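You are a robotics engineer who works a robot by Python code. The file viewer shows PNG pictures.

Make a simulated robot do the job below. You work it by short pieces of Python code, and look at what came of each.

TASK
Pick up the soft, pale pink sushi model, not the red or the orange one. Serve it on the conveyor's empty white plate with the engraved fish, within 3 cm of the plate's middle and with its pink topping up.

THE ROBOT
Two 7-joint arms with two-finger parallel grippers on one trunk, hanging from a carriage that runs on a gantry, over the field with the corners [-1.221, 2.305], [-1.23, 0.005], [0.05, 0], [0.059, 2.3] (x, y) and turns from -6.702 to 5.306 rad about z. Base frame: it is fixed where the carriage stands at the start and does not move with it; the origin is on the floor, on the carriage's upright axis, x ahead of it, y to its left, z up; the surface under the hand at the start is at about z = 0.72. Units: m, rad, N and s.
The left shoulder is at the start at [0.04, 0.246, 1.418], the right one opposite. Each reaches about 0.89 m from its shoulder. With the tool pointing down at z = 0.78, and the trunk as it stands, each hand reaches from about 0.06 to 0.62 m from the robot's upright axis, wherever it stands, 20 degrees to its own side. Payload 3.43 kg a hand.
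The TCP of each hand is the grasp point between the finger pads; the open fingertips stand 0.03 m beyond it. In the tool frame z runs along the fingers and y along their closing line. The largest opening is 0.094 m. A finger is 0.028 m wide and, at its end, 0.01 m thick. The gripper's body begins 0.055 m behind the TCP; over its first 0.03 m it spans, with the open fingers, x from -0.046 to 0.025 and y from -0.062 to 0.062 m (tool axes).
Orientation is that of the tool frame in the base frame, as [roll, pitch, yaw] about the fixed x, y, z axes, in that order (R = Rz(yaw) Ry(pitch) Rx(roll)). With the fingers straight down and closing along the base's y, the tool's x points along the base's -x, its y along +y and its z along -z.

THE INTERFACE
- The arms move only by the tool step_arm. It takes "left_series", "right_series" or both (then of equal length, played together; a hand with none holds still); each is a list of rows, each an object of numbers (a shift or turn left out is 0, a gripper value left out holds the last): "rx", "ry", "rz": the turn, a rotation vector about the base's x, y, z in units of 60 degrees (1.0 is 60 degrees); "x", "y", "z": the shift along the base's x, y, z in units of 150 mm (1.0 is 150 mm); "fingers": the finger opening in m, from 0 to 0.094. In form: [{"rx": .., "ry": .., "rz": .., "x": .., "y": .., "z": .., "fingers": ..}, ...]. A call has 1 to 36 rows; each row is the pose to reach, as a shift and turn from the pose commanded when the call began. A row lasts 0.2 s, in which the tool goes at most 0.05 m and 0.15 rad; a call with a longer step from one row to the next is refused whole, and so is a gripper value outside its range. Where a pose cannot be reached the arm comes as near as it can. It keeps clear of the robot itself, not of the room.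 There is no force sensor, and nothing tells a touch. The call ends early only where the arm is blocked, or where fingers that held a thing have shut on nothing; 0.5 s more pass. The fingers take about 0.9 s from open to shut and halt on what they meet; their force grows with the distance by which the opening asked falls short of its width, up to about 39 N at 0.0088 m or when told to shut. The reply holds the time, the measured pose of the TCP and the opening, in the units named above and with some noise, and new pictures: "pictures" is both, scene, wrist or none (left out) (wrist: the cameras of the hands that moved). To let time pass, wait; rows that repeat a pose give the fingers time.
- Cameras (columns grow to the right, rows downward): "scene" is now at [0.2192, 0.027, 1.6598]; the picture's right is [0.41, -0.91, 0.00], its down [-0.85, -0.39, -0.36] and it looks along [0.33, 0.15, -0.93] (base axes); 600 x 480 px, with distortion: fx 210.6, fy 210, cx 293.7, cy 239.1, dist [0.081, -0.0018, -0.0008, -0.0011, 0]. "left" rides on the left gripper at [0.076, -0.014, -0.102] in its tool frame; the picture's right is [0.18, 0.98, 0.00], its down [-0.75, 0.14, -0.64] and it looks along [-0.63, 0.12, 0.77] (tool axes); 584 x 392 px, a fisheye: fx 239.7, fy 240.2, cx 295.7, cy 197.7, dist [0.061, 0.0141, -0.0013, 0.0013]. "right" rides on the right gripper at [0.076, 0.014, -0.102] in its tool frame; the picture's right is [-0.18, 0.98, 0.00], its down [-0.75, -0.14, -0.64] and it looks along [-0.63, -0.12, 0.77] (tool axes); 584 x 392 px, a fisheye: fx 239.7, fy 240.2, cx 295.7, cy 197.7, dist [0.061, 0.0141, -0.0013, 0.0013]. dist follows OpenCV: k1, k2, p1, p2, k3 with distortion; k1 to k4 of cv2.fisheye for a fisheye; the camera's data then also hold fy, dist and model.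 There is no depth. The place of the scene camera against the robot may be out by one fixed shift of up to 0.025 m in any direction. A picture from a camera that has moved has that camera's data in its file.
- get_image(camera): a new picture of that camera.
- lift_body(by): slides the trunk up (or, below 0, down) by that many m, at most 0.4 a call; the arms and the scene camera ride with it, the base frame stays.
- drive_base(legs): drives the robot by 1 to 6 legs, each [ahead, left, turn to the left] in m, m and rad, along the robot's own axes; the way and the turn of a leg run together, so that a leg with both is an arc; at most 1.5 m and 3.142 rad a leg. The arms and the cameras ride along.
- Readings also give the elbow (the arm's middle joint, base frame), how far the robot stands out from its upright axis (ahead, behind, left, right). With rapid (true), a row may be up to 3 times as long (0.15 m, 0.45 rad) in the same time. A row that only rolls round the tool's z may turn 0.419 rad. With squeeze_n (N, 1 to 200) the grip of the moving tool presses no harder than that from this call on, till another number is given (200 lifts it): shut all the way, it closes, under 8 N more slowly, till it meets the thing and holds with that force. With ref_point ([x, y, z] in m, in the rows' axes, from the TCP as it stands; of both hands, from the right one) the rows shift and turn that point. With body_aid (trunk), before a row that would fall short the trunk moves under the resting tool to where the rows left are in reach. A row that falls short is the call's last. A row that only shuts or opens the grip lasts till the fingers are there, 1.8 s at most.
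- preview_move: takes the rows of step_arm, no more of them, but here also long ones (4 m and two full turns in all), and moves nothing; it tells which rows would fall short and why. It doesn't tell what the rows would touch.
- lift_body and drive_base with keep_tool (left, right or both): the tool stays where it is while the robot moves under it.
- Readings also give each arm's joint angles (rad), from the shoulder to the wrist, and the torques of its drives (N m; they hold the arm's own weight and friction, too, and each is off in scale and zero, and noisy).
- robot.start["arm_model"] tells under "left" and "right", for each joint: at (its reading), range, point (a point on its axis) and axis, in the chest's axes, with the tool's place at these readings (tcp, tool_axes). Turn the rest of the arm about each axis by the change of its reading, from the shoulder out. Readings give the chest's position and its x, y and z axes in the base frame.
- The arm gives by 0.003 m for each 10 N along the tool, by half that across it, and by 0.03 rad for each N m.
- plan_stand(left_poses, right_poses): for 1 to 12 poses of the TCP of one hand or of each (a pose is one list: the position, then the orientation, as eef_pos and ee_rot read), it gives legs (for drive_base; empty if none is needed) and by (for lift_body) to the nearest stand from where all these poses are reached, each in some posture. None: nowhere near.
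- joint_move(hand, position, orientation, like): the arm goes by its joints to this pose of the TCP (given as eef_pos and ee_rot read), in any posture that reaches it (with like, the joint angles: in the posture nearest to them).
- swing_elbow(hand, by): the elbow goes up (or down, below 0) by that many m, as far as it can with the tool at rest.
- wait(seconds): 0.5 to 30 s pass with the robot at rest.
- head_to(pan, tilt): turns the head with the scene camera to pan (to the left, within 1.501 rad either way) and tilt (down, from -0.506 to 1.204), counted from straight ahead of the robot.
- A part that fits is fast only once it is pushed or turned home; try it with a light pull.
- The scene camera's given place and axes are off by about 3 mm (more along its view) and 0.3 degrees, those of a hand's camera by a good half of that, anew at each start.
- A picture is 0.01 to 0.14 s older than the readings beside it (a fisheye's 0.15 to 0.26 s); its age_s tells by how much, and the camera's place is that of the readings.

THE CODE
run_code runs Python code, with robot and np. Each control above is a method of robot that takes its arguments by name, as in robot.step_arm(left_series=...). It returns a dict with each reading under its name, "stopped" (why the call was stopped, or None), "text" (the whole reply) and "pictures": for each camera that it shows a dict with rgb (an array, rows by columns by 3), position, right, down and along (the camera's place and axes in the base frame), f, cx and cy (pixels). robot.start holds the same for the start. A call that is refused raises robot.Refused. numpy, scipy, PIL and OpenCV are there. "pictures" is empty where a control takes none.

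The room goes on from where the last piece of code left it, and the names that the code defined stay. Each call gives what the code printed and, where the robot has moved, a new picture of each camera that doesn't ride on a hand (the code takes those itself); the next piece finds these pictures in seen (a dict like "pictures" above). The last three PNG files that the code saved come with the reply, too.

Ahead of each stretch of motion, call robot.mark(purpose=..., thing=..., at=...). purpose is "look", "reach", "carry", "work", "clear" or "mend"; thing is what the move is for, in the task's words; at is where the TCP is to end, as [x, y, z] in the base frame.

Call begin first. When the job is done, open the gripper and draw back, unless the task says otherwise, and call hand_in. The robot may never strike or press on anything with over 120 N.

Request:
begin()

```text
The code runs in /workdir/runs/start0.
time: 0.0
left_eef_pos: [0.4981, 0.141, 0.9536]
left_ee_rot: [-3.142, 0.001, 3.141]
left_width: 0.0939
left_joint angles: [0.234, -0.045, -0.239, 1.552, 0.059, -1.789, 0.185]
left_joint torques: [18.42, -3.08, 0.44, 10.07, -0.19, -0.16, -0.1]
left_elbow: [0.1453, 0.2239, 1.0969]
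right_eef_pos: [0.5539, -0.2038, 0.9393]
right_ee_rot: [-3.141, 0.0, -3.141]
right_width: 0.094
right_joint angles: [0.38, -0.024, -0.12, 1.316, 0.171, -1.698, -0.051]
right_joint torques: [17.72, -0.18, 0.51, 8.3, -0.2, -0.18, 0.33]
right_elbow: [0.1952, -0.2338, 1.1164]
trunk travel left (down, up): [-0.571, 0.21]
robot x, y, heading: [-0.0021, -0.001, 0.002]
stands out: [0.6, 0.094, 0.306, 0.305]
chest position: [-0.0004, -0.0004, 1.4183]
chest axes: [[1.0, 0.0, 0.0], [0.0, 1.0, 0.0], [0.0, 0.0, 1.0]]
head pan, tilt: [0.428, 1.201]
at 0 s; pictures: scene
```

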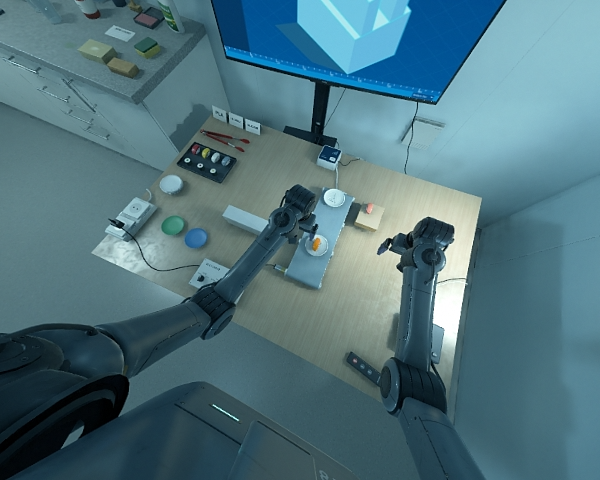

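```python
from PIL import Image
import cv2
print(robot.start.keys())
P={}
for c in ['scene','left','right']:
    r=robot.get_image(camera=c)
    p=r['pictures'][c]; P[c]=p
    print(c,{k:v for k,v in p.items() if k!='rgb'})
print(r['text'])
im=Image.fromarray(P['scene']['rgb'])
im.crop((150,90,450,330)).resize((1200,960),Image.LANCZOS).save('a.png')
Image.fromarray(P['left']['rgb']).resize((1168,784),Image.LANCZOS).save('b.png')
Image.fromarray(P['right']['rgb']).resize((1168,784),Image.LANCZOS).save('c.png')
print(robot.start['arm_model'])
```

```text
dict_keys(['stopped', 'text', 'time', 'left_eef_pos', 'left_ee_rot', 'left_width', 'left_joint angles', 'left_joint torques', 'left_elbow', 'right_eef_pos', 'right_ee_rot', 'right_width', 'right_joint angles', 'right_joint torques', 'right_elbow', 'trunk travel left (down, up)', 'robot x, y, heading', 'stands out', 'chest position', 'chest axes', 'head pan, tilt', 'pictures', 'arm_model'])
scene {'position': array([0.2192, 0.027 , 1.6598]), 'right': array([ 0.415 , -0.9098,  0.    ]), 'down': array([-0.848 , -0.3868, -0.3624]), 'along': array([ 0.3297,  0.1504, -0.932 ]), 'f': 210.6, 'cx': 293.7, 'cy': 239.1, 'fy': 210.0, 'dist': array([ 0.081 , -0.0018, -0.0008, -0.0011,  0.    ]), 'model': 'radial', 'age_s': 0.026}
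left {'position': array([0.4225, 0.1282, 1.0574]), 'right': array([-1.861e-01,  9.825e-01, -1.000e-04]), 'down': array([0.753 , 0.1426, 0.6424]), 'along': array([ 0.6312,  0.1194, -0.7663]), 'f': 239.7, 'cx': 295.7, 'cy': 197.7, 'fy': 240.2, 'dist': array([ 0.061 ,  0.0141, -0.0013,  0.0013]), 'model': 'fisheye', 'age_s': 0.242}
right {'position': array([ 0.4778, -0.1894,  1.0413]), 'right': array([ 1.832e-01,  9.830e-01, -6.000e-04]), 'down': array([ 0.7539, -0.1402,  0.6419]), 'along': array([ 0.6309, -0.118 , -0.7668]), 'f': 239.7, 'cx': 295.7, 'cy': 197.7, 'fy': 240.2, 'dist': array([ 0.061 ,  0.0141, -0.0013,  0.0013]), 'model': 'fisheye', 'age_s': 0.206}
taken
{'left': {'at': [0.23422, -0.04451, -0.23928, 1.55107, 0.05969, -1.78931, 0.18466], 'range': [[-1.15192, 2.96706], [-0.40143, 2.56563], [-2.56563, 2.56563], [0.03491, 2.51327], [-1.46608, 1.46608], [-2.00713, 2.00713], [-3.00197, 3.00197]], 'point': [[0.04, 0.1732, 0.0], [0.04, 0.2462, 0.0], [0.0636, 0.2417, -0.0987], [0.148, 0.2237, -0.3218], [0.4227, 0.1552, -0.2911], [0.4977, 0.1412, -0.2742], [0.4977, 0.1412, -0.3292]], 'axis': [[0.0, -1.0, 0.0], [0.9727, 0.0, 0.232], [-0.2318, 0.0445, 0.9717], [-0.2406, -0.9705, -0.0129], [-0.2131, 0.0398, 0.9762], [-0.1837, -0.983, 0.0], [0.0001, 0.0, 1.0]], 'slides': [False, False, False, False, False, False, False], 'tcp': [0.4977, 0.1412, -0.4642], 'tool_axes': [[-1.0, 0.0002, 0.0001], [0.0002, 1.0, 0.0], [-0.0001, 0.0, -1.0]]}, 'right': {'at': [0.37978, -0.02478, -0.1199, 1.31668, 0.17191, -1.69873, -0.05009], 'range': [[-1.15192, 2.96706], [-0.40143, 2.56563], [-2.56563, 2.56563], [0.03491, 2.51327], [-1.46608, 1.46608], [-2.00713, 2.00713], [-3.00197, 3.00197]], 'point': [[0.04, -0.1732, 0.0], [0.04, -0.2462, 0.0], [0.0777, -0.2437, -0.0943], [0.1944, -0.2341, -0.3029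], [0.477, -0.1997, -0.2984], [0.5545, -0.2036, -0.2884], [0.5545, -0.2036, -0.3434]], 'axis': [[0.0, -1.0, 0.0], [-0.9287, 0.0, -0.3708], [0.3707, 0.0247, -0.9284], [0.1202, -0.9925, 0.0215], [0.1273, -0.0061, -0.9918], [-0.0499, -0.9988, -0.0003], [-0.0001, 0.0003, -1.0]], 'slides': [False, False, False, False, False, False, False], 'tcp': [0.5544, -0.2036, -0.4784], 'tool_axes': [[-1.0, -0.0002, 0.0001], [-0.0002, 1.0, 0.0003], [-0.0001, 0.0003, -1.0]]}}
at 0 s; pictures: a.png, b.png, c.png
```

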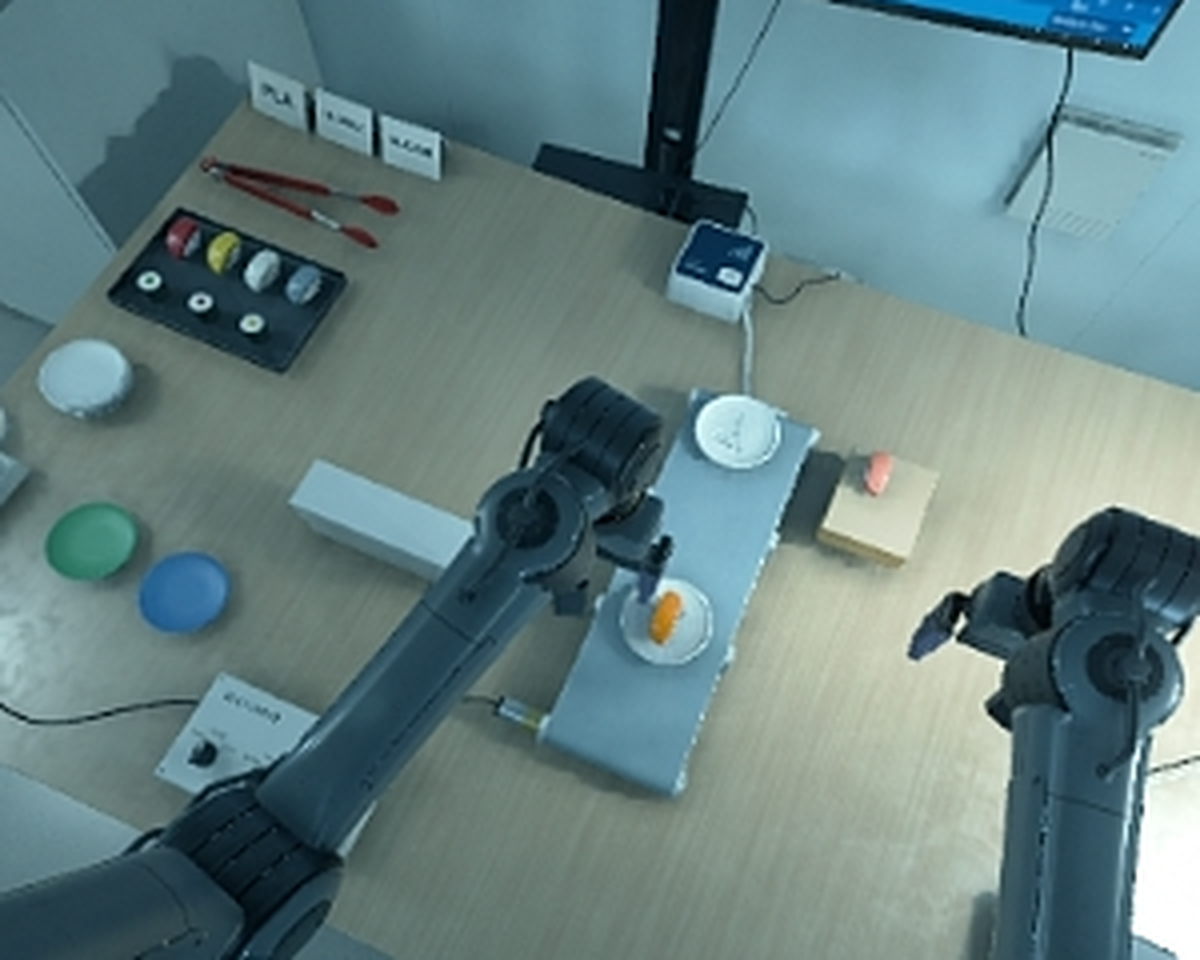

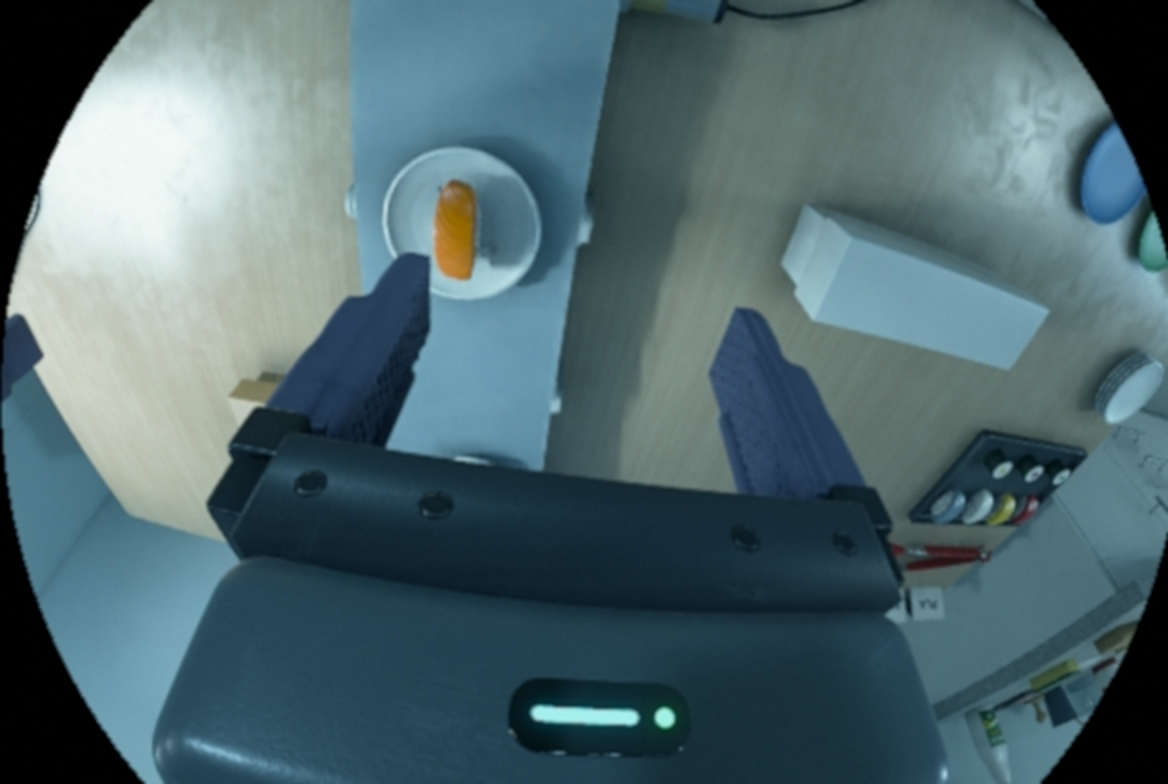

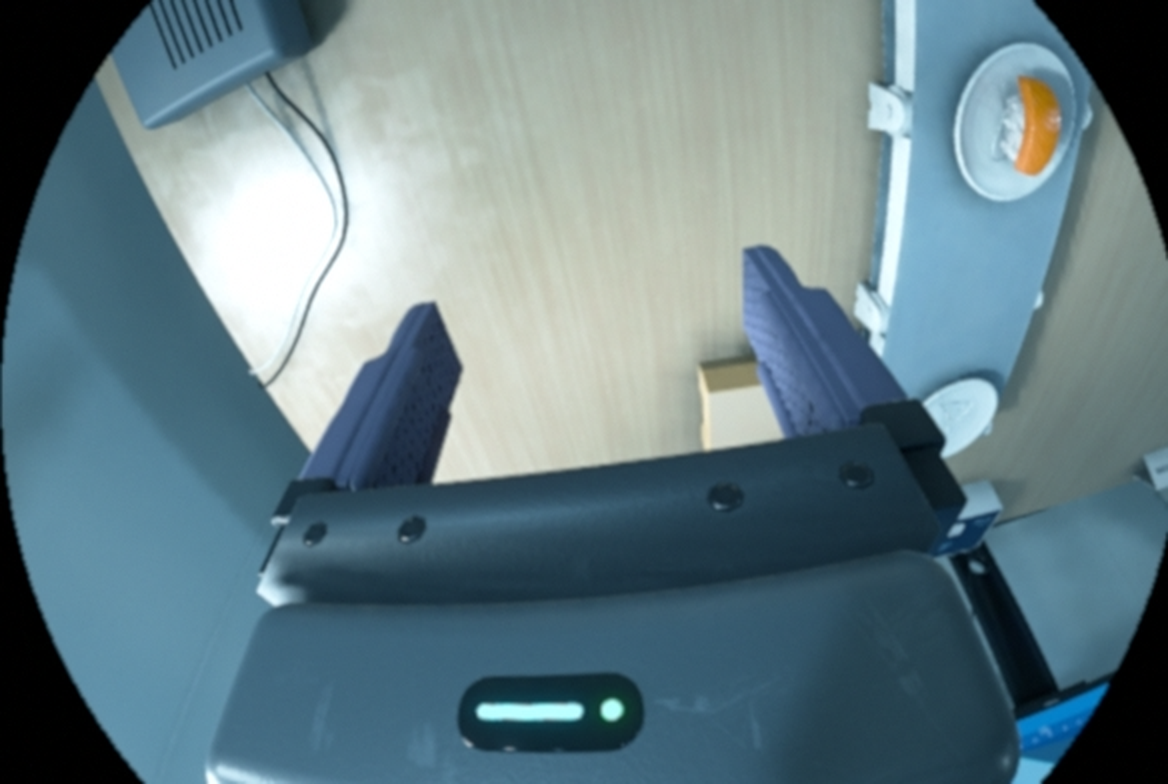

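```python
import time
def K(p): return np.array([[p['f'],0,p['cx']],[0,p.get('fy',p['f']),p['cy']],[0,0,1.]])
def Rm(p): return np.array([p['right'],p['down'],p['along']]).T
def ray(p,u,v):
    pt=np.array([[[u,v]]],float)
    if p['model']=='fisheye': n=cv2.fisheye.undistortPoints(pt,K(p),np.array(p['dist'],float))[0,0]
    else: n=cv2.undistortPointsIter(pt,K(p),np.array(p['dist'],float),None,None,(3,100,1e-9))[0,0]
    d=Rm(p)@np.array([n[0],n[1],1.]); return d/np.linalg.norm(d)
def atz(p,u,v,z):
    d=ray(p,u,v); o=np.array(p['position']); return o+d*(z-o[2])/d[2]
def proj(p,X):
    X=np.atleast_2d(np.array(X,float)); c=(X-p['position'])@Rm(p)
    if p['model']=='fisheye':
        r=np.hypot(c[:,0],c[:,1]); th=np.arctan2(r,c[:,2]); k=p['dist']
        td=th*(1+k[0]*th**2+k[1]*th**4+k[2]*th**6+k[3]*th**8)
        return np.stack([p['cx']+p['f']*td*c[:,0]/np.maximum(r,1e-9),p['cy']+p['fy']*td*c[:,1]/np.maximum(r,1e-9)],1)
    return cv2.projectPoints(c,np.zeros(3),np.zeros(3),K(p),np.array(p['dist'],float))[0][:,0]
def tri(obs):
    A=np.zeros((3,3));b=np.zeros(3)
    for p,u,v in obs:
        d=ray(p,u,v);M=np.eye(3)-np.outer(d,d);A+=M;b+=M@p['position']
    X=np.linalg.solve(A,b)
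    return X,[np.round(proj(p,X)[0]-[u,v],1) for p,u,v in obs]
def crop(p,box,s,name):
    im=Image.fromarray(p['rgb']).crop(box); im=im.resize((im.width*s,im.height*s),Image.BICUBIC); im.save(name)
def ortho(p,x0,x1,y0,y1,z,res=0.0005):
    xs=np.arange(x1,x0,-res); ys=np.arange(y1,y0,-res)
    Y,X=np.meshgrid(ys,xs)
    uv=proj(p,np.stack([X.ravel(),Y.ravel(),np.full(X.size,z)],1)).astype(np.float32)
    return cv2.remap(np.asarray(p['rgb']),uv[:,0].reshape(X.shape),uv[:,1].reshape(X.shape),cv2.INTER_CUBIC)
ims=[]
for i in range(8):
    r=robot.get_image(camera='scene'); ims.append(r['pictures']['scene']['rgb'].astype(float)); time.sleep(0.2)
print(r.keys(), r.get('time'))
S=dict(r['pictures']['scene']); S['rgb']=np.mean(ims,0).astype(np.uint8)
crop(S,(300,175,400,265),10,'a.png')
crop(S,(165,100,275,200),10,'b.png')
d=np.abs(ims[-1]-P['scene']['rgb']).max(2); print(d.max())
Image.fromarray(np.clip(d*4,0,255).astype(np.uint8)).save('c.png')
```

```text
dict_keys(['stopped', 'text', 'taken', 'pictures']) None
5.0
at 0 s; pictures: a.png, b.png, c.png
```

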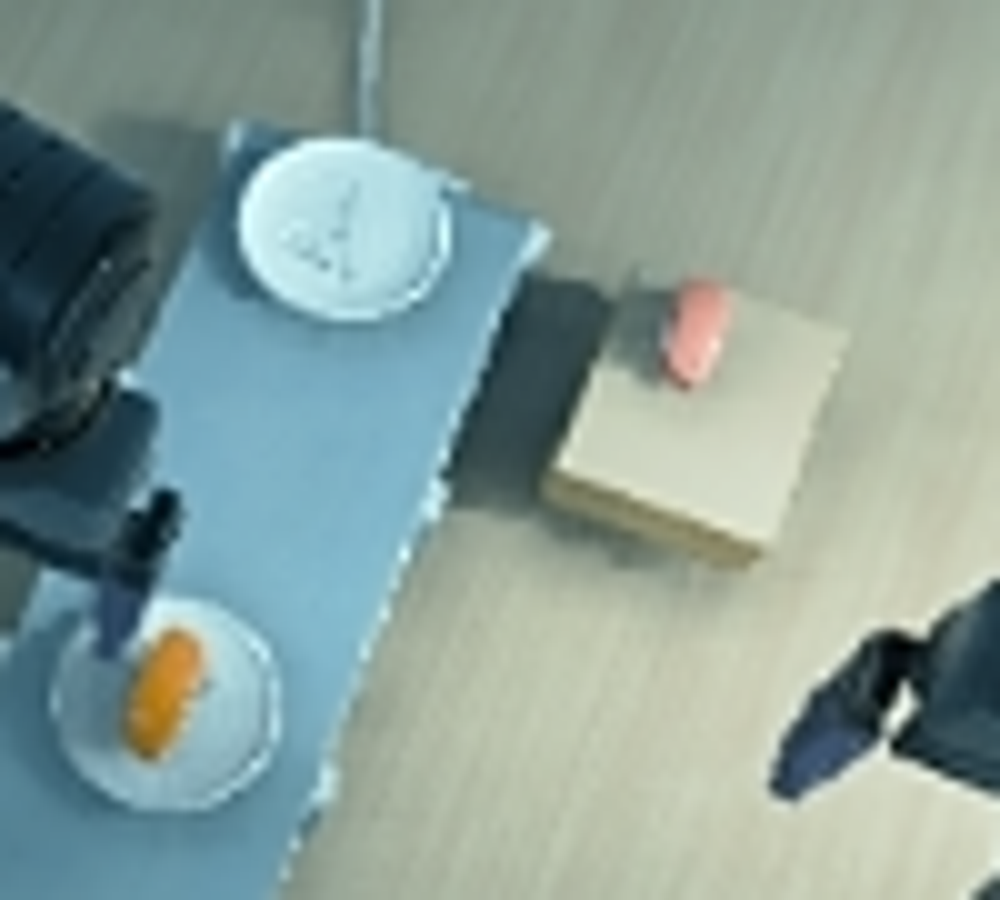

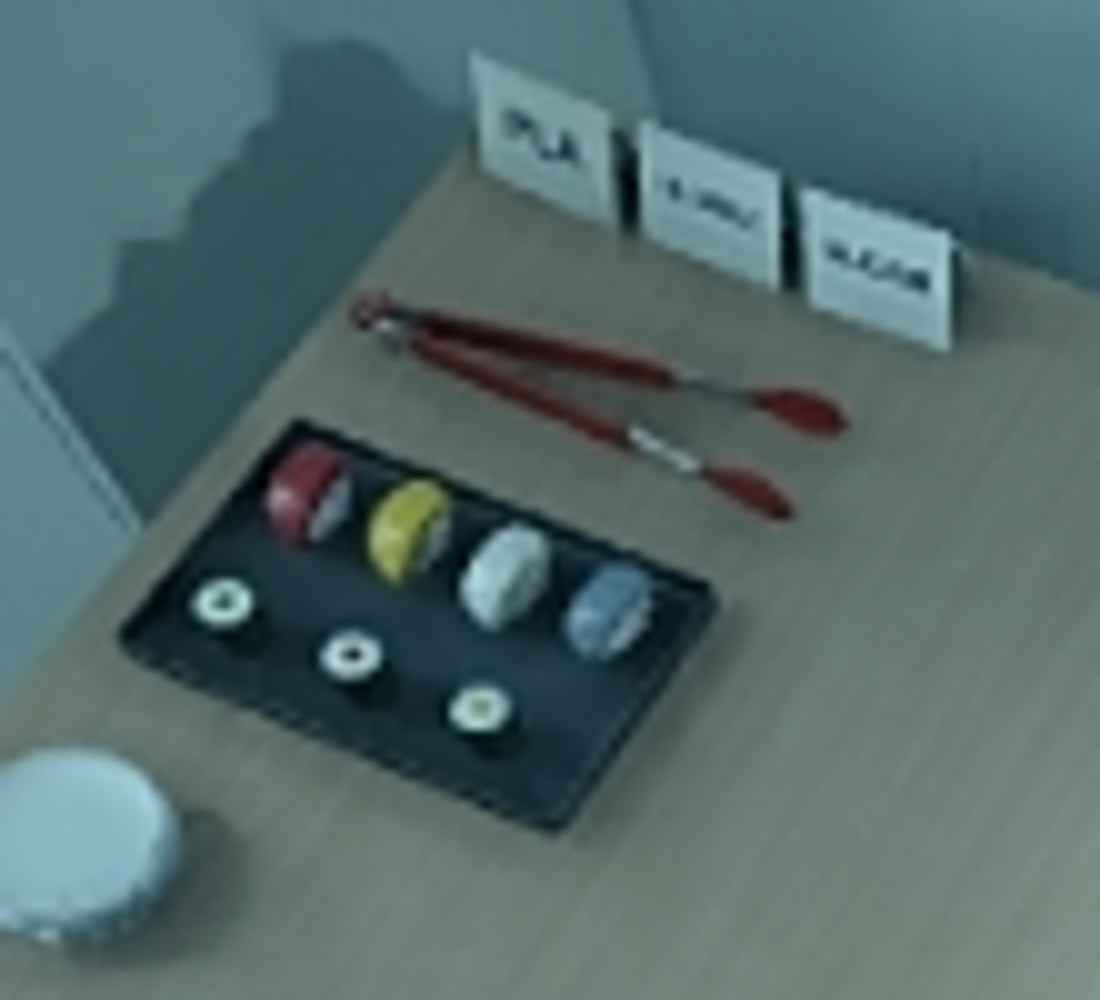

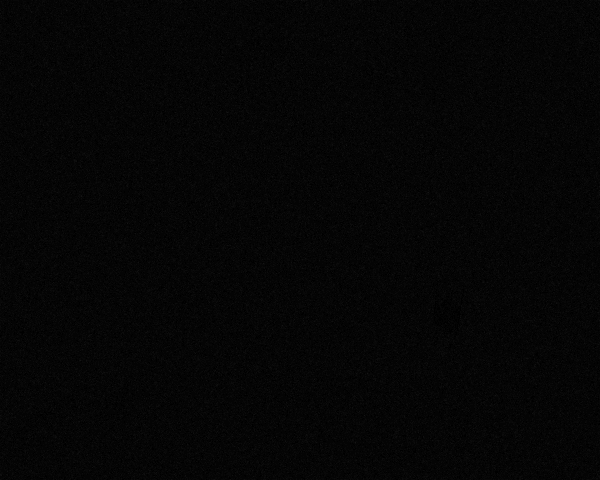

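```python
crop(P['right'],(330,130,530,290),6,'a.png')
crop(P['right'],(420,0,580,130),8,'b.png')
crop(P['left'],(100,50,320,250),5,'c.png')
```

```text
at 0 s; pictures: a.png, b.png, c.png
```

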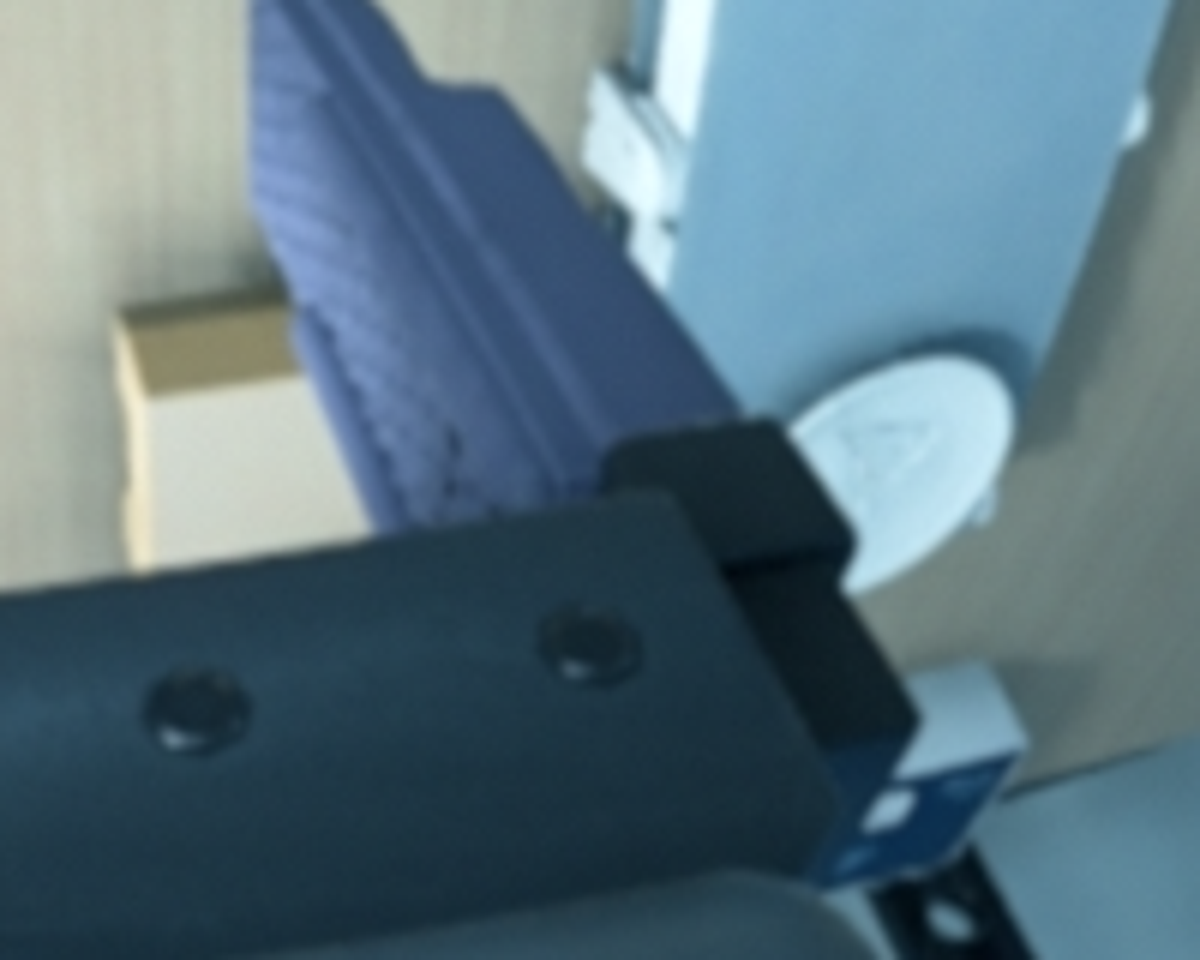

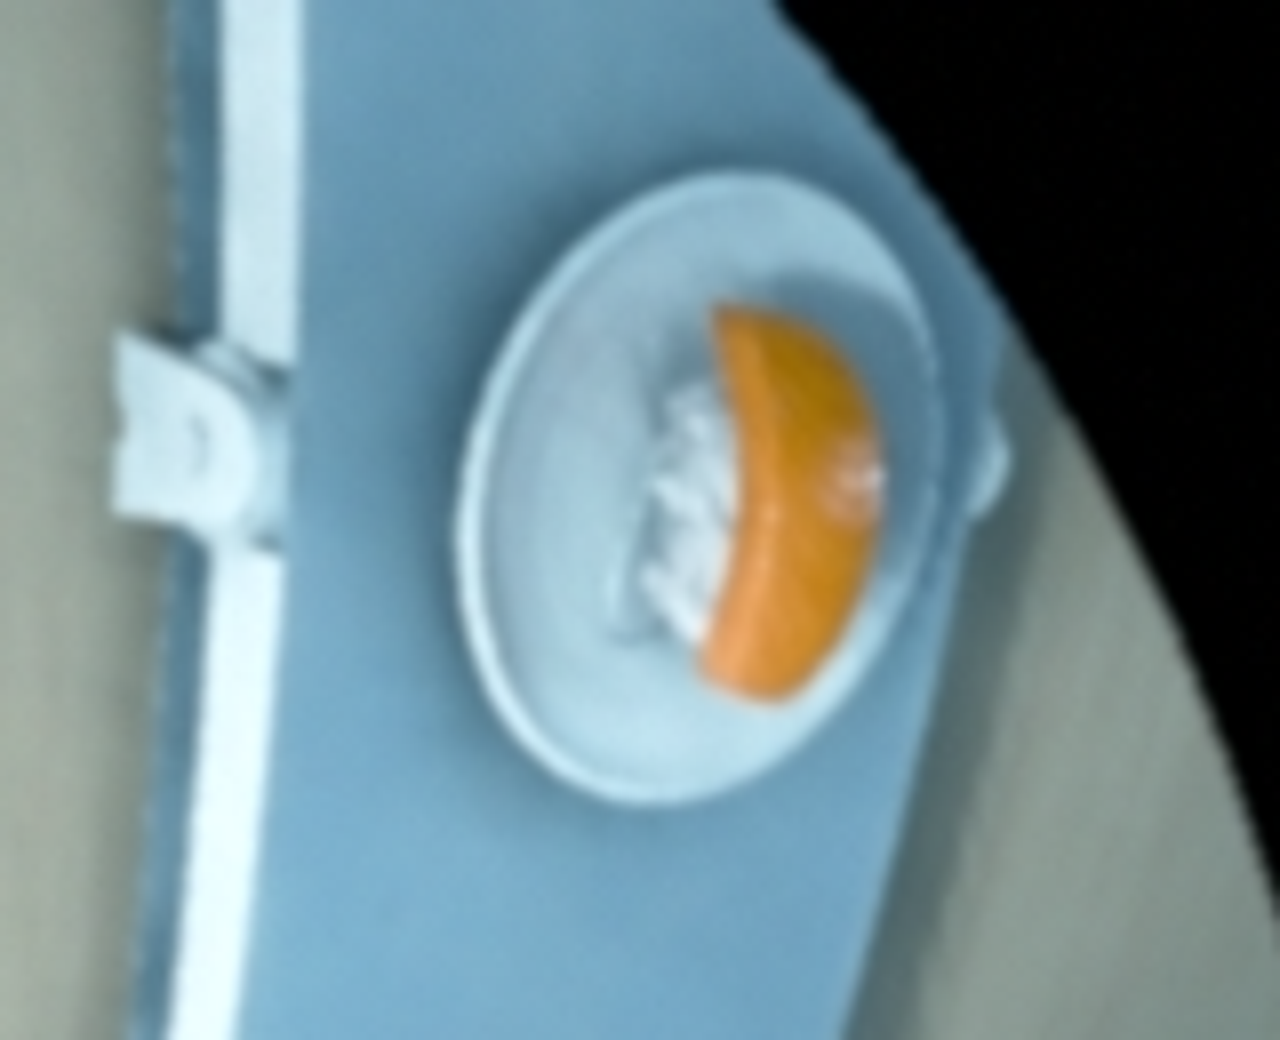

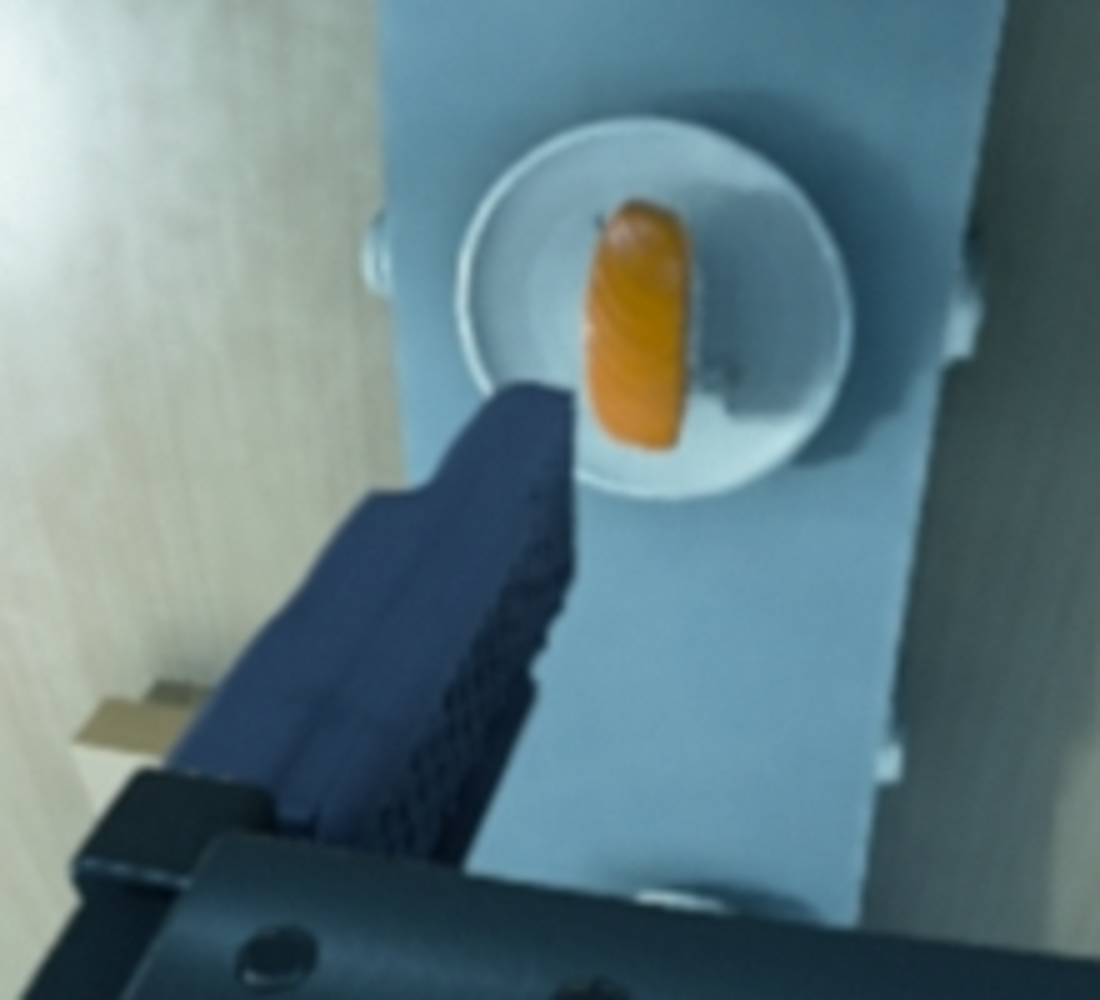

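```python
from scipy.optimize import least_squares
L,R=P['left'],P['right']
def c2(box,s,u,v): return (box[0]+(u+0.5)/s-0.5, box[1]+(v+0.5)/s-0.5)
bS=(300,175);bRa=(330,130);bRb=(420,0);bL=(100,50)
print('block near right top corner',tri([(R,*c2(bRa,6,147,398)),(L,*c2(bL,5,75,741))]))
print('block near right bottom corner',tri([(R,*c2(bRa,6,120,322)),(L,*c2(bL,5,105,702))]))
Xc=tri([(R,*c2(bRa,6,147,398)),(L,*c2(bL,5,75,741))])[0]
print(proj(S,Xc),c2(bS,10,768,545))
# plate rims
rimL=[c2(bL,5,*q) for q in [(640,116),(457,290),(853,320),(660,498),(520,163),(780,180),(800,447),(480,385)]]
rimR=[c2(bRb,8,*q) for q in [(745,168),(452,540),(655,806),(942,440),(540,322),(520,740),(850,235),(800,745),(900,605)]]
rimS=[c2(bS,10,*q) for q in [(52,700),(283,700),(170,811),(180,596),(85,780),(255,780),(255,630)]]
def circ(obs,x0):
    def f(x):
        return [np.linalg.norm(atz(p,u,v,x[2])[:2]-x[:2])-x[3] for p,pts in obs for u,v in pts]
    s=least_squares(f,x0); return s.x,np.round(s.fun*1000,1)
print(circ([(L,rimL),(R,rimR)],[0.52,0.06,0.8,0.05]))
print(circ([(L,rimL),(R,rimR),(S,rimS)],[0.52,0.06,0.8,0.05]))
rimS2=[c2(bS,10,*q) for q in [(238,225),(452,235),(345,138),(350,322),(270,160),(420,295),(270,290),(420,170)]]
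rimR2=[c2(bRa,6,*q) for q in [(945,353),(1015,420),(790,428),(860,595),(970,515),(870,373),(995,372)]]
rimL2=[c2(bL,5,680,890)]
print(circ([(L,rimL2),(R,rimR2),(S,rimS2)],[0.75,0.06,0.8,0.05]))
```

```text
block near right top corner (array([ 0.70884557, -0.14591337,  0.77911528]), [array([0.4, 1.6]), array([ 0. , -1.4])])
block near right bottom corner (array([ 0.70734751, -0.14736356,  0.75447942]), [array([1. , 3.3]), array([-0. , -2.8])])
[[373.92307511 232.59942936]] (376.35, 229.05)
(array([0.53416902, 0.06625245, 0.77678552, 0.04967271]), array([-1.2,  0.2,  1.1,  2.8, -2. , -2.4,  2.2,  1.5,  3.8,  1.7, -2.5,
        1.2, -0.9, -1.8, -0. , -2.2, -1.5]))
(array([0.53871528, 0.06548467, 0.77767335, 0.05029006]), array([ 2.8, -1.3,  2. , -2.7,  0.3,  1.3, -0.6, -2.4,  7.7,  0.9, -8. ,
        2. ,  1.3, -5.9,  3.5, -6.6, -3.4, -0.8,  4.8, -9. , 11.1, -6.3,
       -2.3, 11.5]))
(array([0.8105682 , 0.0867905 , 0.76338237, 0.05584608]), array([  0. ,   9.6,   8.5,  -0.3,  -7.5,   1.6,   5.7,   9.5, -10.2,
         3.6,   3.7,  -9.3,  -2.4,  -4. , -13.9,   5.3]))
at 0 s; pictures: none, as the robot has not moved
```

```python
def sh(p,d): q=dict(p); q['position']=np.array(p['position'])+d; return q
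def f(x):
    S2=sh(S,x[:3]); r=[]
    for obs,c in [([(L,rimL),(R,rimR),(S2,rimS)],x[3:5]),([(L,rimL2),(R,rimR2),(S2,rimS2)],x[5:7])]:
        r+=[np.linalg.norm(atz(p,u,v,x[7])[:2]-c)-x[8] for p,pts in obs for u,v in pts]
    for p,uv in [(R,c2(bRa,6,147,398)),(L,c2(bL,5,75,741)),(S2,c2(bS,10,768,545))]:
        r+=list(np.cross(ray(p,*uv),x[9:12]-p['position']))
    r+=list(x[:3]*0.1)
    return r
s=least_squares(f,[0,0,0,.53,.066,.79,.08,.777,.05,.709,-.146,.779]);print(np.round(s.x,4),np.round(s.fun*1000,1))
dS=s.x[:3];S2=sh(S,dS)
for z in [0.79,0.80,0.81]:
    print(z,[np.round(atz(S2,*c2(bS,10,*q),z),4) for q in [(697,333),(685,388),(708,280)]])
print('block',[np.round(atz(S2,*c2(bS,10,*q),0.779),4) for q in [(768,545),(850,330),(552,467),(640,262)]])
Image.fromarray(ortho(S2,0.4,1.1,-0.3,0.25,0.78,0.0007)).save('a.png')
for pos in [[0.79,-0.07,0.81],[0.79,0.08,0.80]]:
    print(robot.plan_stand(right_poses=[pos+[np.pi,0,np.pi]])['text'])
```

```text
[-5.100e-03  3.000e-04 -2.830e-02  5.340e-01  6.610e-02  7.860e-01
  8.090e-02  7.768e-01  5.000e-02  7.087e-01 -1.454e-01  7.792e-01] [-1.7 -0.2  0.9  2.7 -2.5 -2.8  2.1  1.2  3.3  1.3 -2.6  0.9 -1.4 -2.
 -0.5 -2.3 -1.7 -0.2 -0.4  0.1 -0.9  1.5  0.8  1.  -4.   2.5  0.9  2.
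  1.4  0.3  2.4  1.  -0.7  0.3  0.1 -0.1 -0.1 -1.3 -1.2 -0.4  0.8 -2.4
  0.3  1.   2.1 -1.  -0.7 -0.1 -0.4 -0.5  0.  -2.8]
0.79 [array([ 0.7903, -0.0834,  0.79  ]), array([ 0.7614, -0.0871,  0.79  ]), array([ 0.8185, -0.0796,  0.79  ])]
0.8 [array([ 0.7834, -0.0821,  0.8   ]), array([ 0.7549, -0.0857,  0.8   ]), array([ 0.8113, -0.0783,  0.8   ])]
0.81 [array([ 0.7766, -0.0808,  0.81  ]), array([ 0.7484, -0.0844,  0.81  ]), array([ 0.8041, -0.077 ,  0.81  ])]
block [array([ 0.7087, -0.1446,  0.779 ]), array([ 0.8268, -0.1465,  0.779 ]), array([ 0.7066, -0.0475,  0.779 ]), array([ 0.8231, -0.0499,  0.779 ])]
legs: [[0.0472, -0.0002, 0.0], [0.0, 0.0, 1.047]]
by: -0.2
legs: [[0.0472, -0.0002, 0.0], [0.0, 0.0, 1.047]]
by: -0.3
at 0 s; pictures: scene, a.png
```

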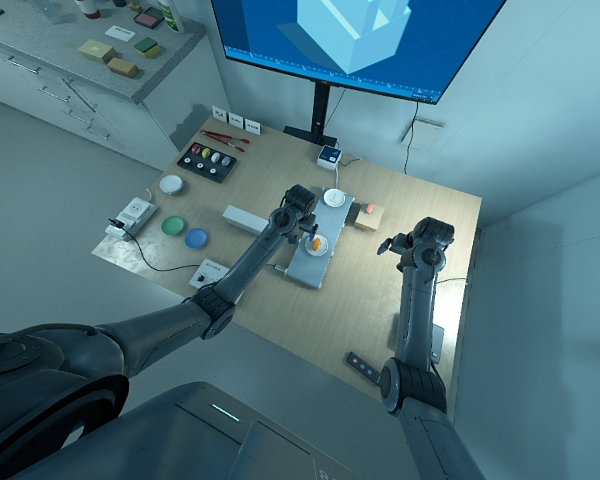

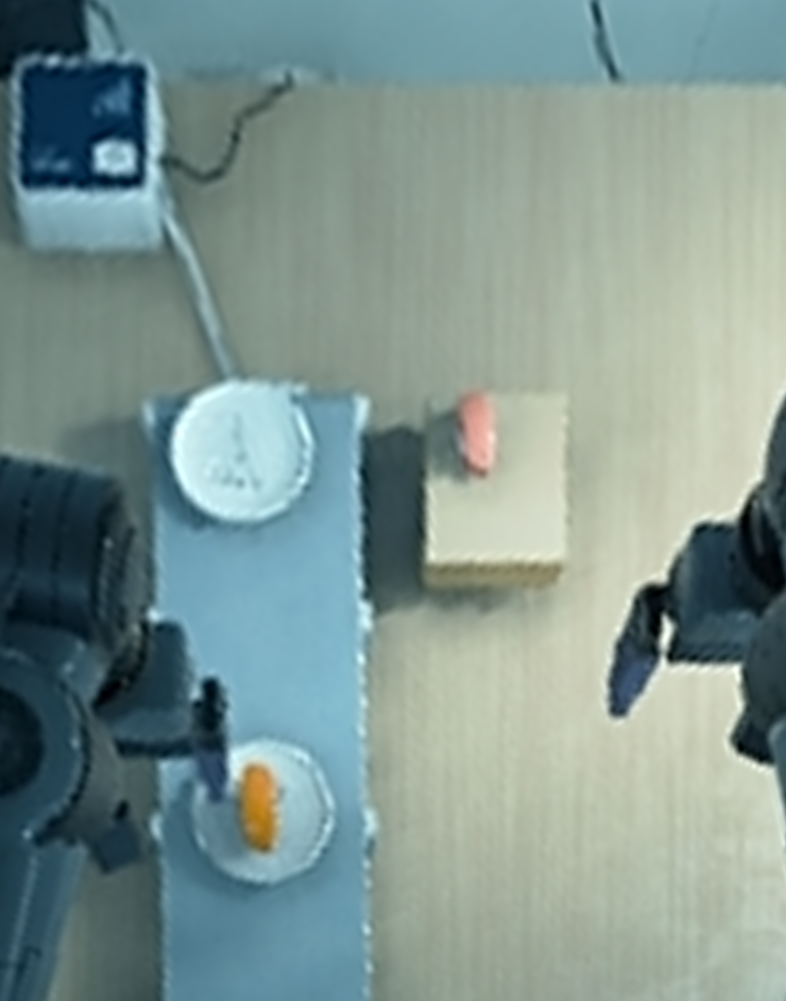

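```python
from scipy.spatial.transform import Rotation as Ro
AM=robot.start['arm_model']
def fk(q,h='right'):
    m=AM[h];T=np.eye(4);pts=[]
    for i in range(7):
        a=np.array(m['axis'][i]);a/=np.linalg.norm(a);p=np.array(m['point'][i])
        pts.append(T[:3,:3]@p+T[:3,3])
        Rr=Ro.from_rotvec(a*(q[i]-m['at'][i])).as_matrix();Ti=np.eye(4);Ti[:3,:3]=Rr;Ti[:3,3]=p-Rr@p;T=T@Ti
    return T[:3,:3]@m['tcp']+T[:3,3],T[:3,:3]@np.array(m['tool_axes']).T,pts
Rdown=np.diag([-1.,1,-1])
def ori(yaw,tilt): return Ro.from_euler('z',yaw).as_matrix()@Ro.from_euler('y',-tilt).as_matrix()@Rdown
def ik(pos,Rt,stand,h='right'):
    bx,by,th,dz=stand;Rb=Ro.from_euler('z',th).as_matrix()
    p=Rb.T@(np.array(pos)-[bx,by,1.4183+dz]);Rt=Rb.T@Rt
    rg=np.array(AM[h]['range']);q0=np.array(AM[h]['at'])
    def f(q):
        x,Rr,_=fk(q,h);return np.r_[(x-p),0.2*Ro.from_matrix(Rr@Rt.T).as_rotvec(),0.001*(q-q0)]
    s=least_squares(f,q0,bounds=(rg[:,0]+0.05,rg[:,1]-0.05));return s.x,np.linalg.norm(s.fun[:6])
for th in [0.35,0.5,0.7,0.9,1.05]:
  for dz in [0,-0.1,-0.2]:
    for tilt in [0,0.26]:
        o=[ik(p,ori(0.1,tilt),(0.045,0,th,dz)) for p in [[0.78,-0.082,0.813],[0.786,0.081,0.80]]]
        if max(e for q,e in o)<0.01: print(th,dz,tilt,[(np.round(q,2).tolist(),round(e,3)) for q,e in o])
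for tilt in [0,0.17,0.26,0.35,0.5]:
    e=Ro.from_matrix(ori(0.1,tilt)).as_euler('xyz').tolist()
    print(tilt,robot.plan_stand(right_poses=[[0.78,-0.082,0.813]+e,[0.786,0.081,0.80]+e])['text'])
```

```text
0.35 -0.2 0.26 [([0.61, 0.07, 0.05, 1.15, 0.19, -1.5, -0.02], np.float64(0.0)), ([0.89, -0.1, -0.14, 0.63, 0.21, -1.28, 0.21], np.float64(0.0))]
0.5 -0.1 0.26 [([0.47, 0.12, 0.25, 1.08, 0.14, -1.3, -0.02], np.float64(0.0)), ([0.79, 0.01, -0.02, 0.53, 0.17, -1.08, 0.24], np.float64(0.0))]
0.5 -0.2 0 [([0.64, 0.19, 0.19, 1.08, 0.21, -1.75, -0.07], np.float64(0.0)), ([0.95, 0.03, 0.03, 0.56, 0.18, -1.5, 0.18], np.float64(0.0))]
0.5 -0.2 0.26 [([0.47, 0.15, 0.2, 1.33, 0.22, -1.57, -0.06], np.float64(0.0)), ([0.71, 0.03, -0.07, 0.95, 0.28, -1.42, 0.16], np.float64(0.0))]
0.7 0 0.26 [([0.35, 0.21, 0.51, 0.91, 0.03, -1.05, 0.03], np.float64(0.0)), ([0.79, 0.2, 0.04, 0.18, 0.0, -0.75, 0.44], np.float64(0.003))]
0.7 -0.1 0 [([0.45, 0.25, 0.47, 1.05, 0.18, -1.56, -0.11], np.float64(0.0)), ([0.75, 0.17, 0.23, 0.59, 0.17, -1.36, 0.16], np.float64(0.0))]
0.7 -0.1 0.26 [([0.3, 0.16, 0.51, 1.29, 0.15, -1.36, -0.08], np.float64(0.0)), ([0.53, 0.12, 0.17, 0.95, 0.24, -1.24, 0.15], np.float64(0.0))]
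0.7 -0.2 0 [([0.44, 0.29, 0.41, 1.31, 0.25, -1.84, -0.13], np.float64(0.0)), ([0.69, 0.18, 0.16, 0.98, 0.28, -1.69, 0.09], np.float64(0.0))]
0.7 -0.2 0.26 [([0.31, 0.21, 0.45, 1.52, 0.25, -1.63, -0.13], np.float64(0.0)), ([0.51, 0.17, 0.1, 1.23, 0.33, -1.53, 0.11], np.float64(0.0))]
0.9 0 0 [([0.34, 0.32, 0.78, 0.84, 0.06, -1.3, -0.08], np.float64(0.0)), ([0.75, 0.38, 0.38, 0.18, 0.0, -1.0, 0.27], np.float64(0.003))]
0.9 0 0.26 [([0.19, 0.2, 0.81, 1.09, -0.02, -1.11, -0.01], np.float64(0.0)), ([0.43, 0.22, 0.42, 0.75, 0.13, -0.98, 0.21], np.float64(0.0))]
0.9 -0.1 0 [([0.28, 0.28, 0.74, 1.23, 0.21, -1.62, -0.2], np.float64(0.0)), ([0.5, 0.25, 0.45, 0.94, 0.24, -1.5, 0.05], np.float64(0.0))]
0.9 -0.1 0.26 [([0.18, 0.15, 0.81, 1.43, 0.14, -1.4, -0.16], np.float64(0.0)), ([0.34, 0.18, 0.42, 1.19, 0.26, -1.31, 0.09], np.float64(0.0))]
0.9 -0.2 0 [([0.26, 0.34, 0.68, 1.46, 0.28, -1.89, -0.21], np.float64(0.0)), ([0.48, 0.29, 0.37, 1.22, 0.33, -1.79, 0.02], np.float64(0.0))]
0.9 -0.2 0.26 [([0.18, 0.21, 0.74, 1.65, 0.27, -1.67, -0.22], np.float64(0.0)), ([0.33, 0.25, 0.34, 1.44, 0.36, -1.59, 0.06], np.float64(0.0))]
1.05 0 0 [([0.21, 0.33, 1.01, 0.95, 0.06, -1.34, -0.14], np.float64(0.0)), ([0.46, 0.35, 0.67, 0.62, 0.1, -1.2, 0.12], np.float64(0.0))]
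1.05 0 0.26 [([0.11, 0.19, 1.05, 1.17, -0.06, -1.12, -0.05], np.float64(0.0)), ([0.28, 0.23, 0.64, 0.93, 0.11, -1.04, 0.17], np.float64(0.0))]
1.05 -0.1 0 [([0.17, 0.29, 0.97, 1.31, 0.22, -1.64, -0.27], np.float64(0.0)), ([0.36, 0.28, 0.64, 1.1, 0.28, -1.55, -0.02], np.float64(0.0))]
1.05 -0.1 0.26 [([0.13, 0.13, 1.06, 1.5, 0.11, -1.42, -0.23], np.float64(0.0)), ([0.22, 0.19, 0.63, 1.31, 0.26, -1.35, 0.04], np.float64(0.0))]
1.05 -0.2 0 [([0.14, 0.35, 0.91, 1.53, 0.29, -1.91, -0.28], np.float64(0.0)), ([0.34, 0.34, 0.56, 1.35, 0.36, -1.83, -0.04], np.float64(0.0))]
1.05 -0.2 0.26 [([0.11, 0.2, 0.98, 1.71, 0.27, -1.69, -0.31], np.float64(0.0)), ([0.21, 0.26, 0.55, 1.55, 0.37, -1.62, 0.0], np.float64(0.0))]
0 legs: [[0.0474, 0.0762, 0.0], [0.0, 0.0, 1.047]]
by: -0.2
0.17 legs: [[0.0472, -0.0002, 0.0], [0.0, 0.0, 1.047]]
by: -0.2
0.26 legs: [[0.0477, 0.1512, 0.0], [0.0, 0.0, 0.524]]
by: -0.3
0.35 legs: [[0.0474, 0.0762, 0.0], [0.0, 0.0, 0.524]]
by: -0.3
0.5 legs: [[0.0474, 0.0762, 0.0], [0.0, 0.0, 0.524]]
by: -0.3
at 0 s; pictures: scene
```

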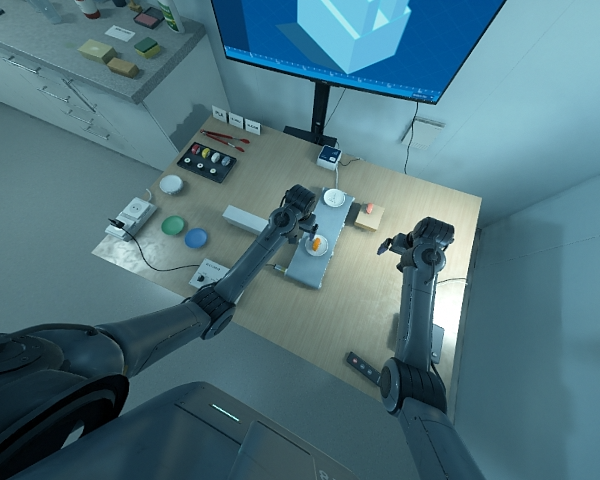

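```python
for t in np.linspace(0,1,5):
    q,e=ik([0.554,-0.204,0.939],ori(0,0),(0.045*t,0.07*t,1.0*t,0));print(np.round(q,2),round(e,4))
for p in [[0.78,-0.082,0.813],[0.786,0.081,0.80]]:
    q,e=ik(p,ori(0.1,0.15),(0.045,0.07,1.0,0));print(np.round(q,2),round(e,4))
robot.mark(purpose="reach",thing="pale pink sushi model",at=[0.78,-0.082,0.815])
r=robot.drive_base(legs=[[0.0762,0.0415,1.0]],keep_tool='right')
print(r['text'])
```

```text
[ 0.38 -0.02 -0.12  1.32  0.17 -1.7  -0.05] 0.0
[ 0.15  0.07  0.16  1.61  0.21 -1.77 -0.13] 0.0
[-0.05  0.03  0.52  1.82  0.24 -1.8  -0.26] 0.0
[-0.14 -0.08  0.94  1.94  0.28 -1.8  -0.47] 0.0
[-0.11 -0.16  1.41  1.96  0.35 -1.8  -0.75] 0.0
[ 0.14  0.28  1.12  1.05 -0.07 -1.22 -0.17] 0.0
[ 0.29  0.26  0.74  0.91  0.07 -1.14  0.06] 0.0
time: 1.9
left_eef_pos: [0.4832, 0.2174, 0.9526]
left_ee_rot: [3.141, 0.001, -2.995]
left_width: 0.0939
left_joint angles: [0.234, -0.045, -0.239, 1.552, 0.059, -1.789, 0.185]
left_joint torques: [18.96, -2.42, 0.05, 10.01, -0.11, -0.15, -0.06]
left_elbow: [0.1244, 0.2517, 1.0948]
right_eef_pos: [0.553, -0.2058, 0.9387]
right_ee_rot: [-3.141, -0.004, -3.141]
right_width: 0.094
right_joint angles: [0.232, 0.044, 0.028, 1.517, 0.194, -1.756, -0.082]
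right_joint torques: [15.66, 1.91, 1.06, 8.33, -0.14, -0.16, 0.26]
right_elbow: [0.1946, -0.2322, 1.0958]
trunk travel left (down, up): [-0.571, 0.21]
robot x, y, heading: [0.0119, 0.0052, 0.143]
stands out: [0.554, 0.094, 0.306, 0.353]
chest position: [0.0108, 0.0067, 1.4177]
chest axes: [[0.9893, 0.1462, -0.0002], [-0.1462, 0.9893, -0.0002], [0.0002, 0.0003, 1.0]]
head pan, tilt: [0.428, 1.201]
cut short: leg 1
at 2 s; pictures: scene
```

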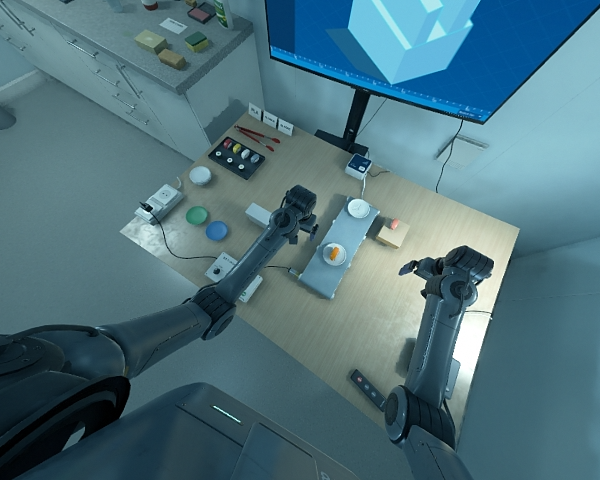

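```python
print({k:v for k,v in r.items() if k not in('pictures','text')})
e=Ro.from_matrix(ori(0.1,0.15)).as_euler('xyz').tolist()
print(robot.plan_stand(right_poses=[[0.78,-0.082,0.813]+e,[0.786,0.081,0.80]+e])['text'])
Sb=sh(seen['scene'],dS)
Image.fromarray(ortho(Sb,0.2,1.1,-0.4,0.7,0.78,0.001)).save('a.png')
```

```text
{'stopped': None, 'time': 1.9, 'left_eef_pos': [0.4832, 0.2174, 0.9526], 'left_ee_rot': [3.141, 0.001, -2.995], 'left_width': 0.0939, 'left_joint angles': [0.234, -0.045, -0.239, 1.552, 0.059, -1.789, 0.185], 'left_joint torques': [18.96, -2.42, 0.05, 10.01, -0.11, -0.15, -0.06], 'left_elbow': [0.1244, 0.2517, 1.0948], 'right_eef_pos': [0.553, -0.2058, 0.9387], 'right_ee_rot': [-3.141, -0.004, -3.141], 'right_width': 0.094, 'right_joint angles': [0.232, 0.044, 0.028, 1.517, 0.194, -1.756, -0.082], 'right_joint torques': [15.66, 1.91, 1.06, 8.33, -0.14, -0.16, 0.26], 'right_elbow': [0.1946, -0.2322, 1.0958], 'trunk travel left (down, up)': [-0.571, 0.21], 'robot x, y, heading': [0.0119, 0.0052, 0.143], 'stands out': [0.554, 0.094, 0.306, 0.353], 'chest position': [0.0108, 0.0067, 1.4177], 'chest axes': [[0.9893, 0.1462, -0.0002], [-0.1462, 0.9893, -0.0002], [0.0002, 0.0003, 1.0]], 'head pan, tilt': [0.428, 1.201], 'cut short': 'leg 1'}
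legs: [[0.0496, 0.0834, 0.0], [0.0, 0.0, 0.524]]
by: -0.3
at 2 s; pictures: scene, a.png
```

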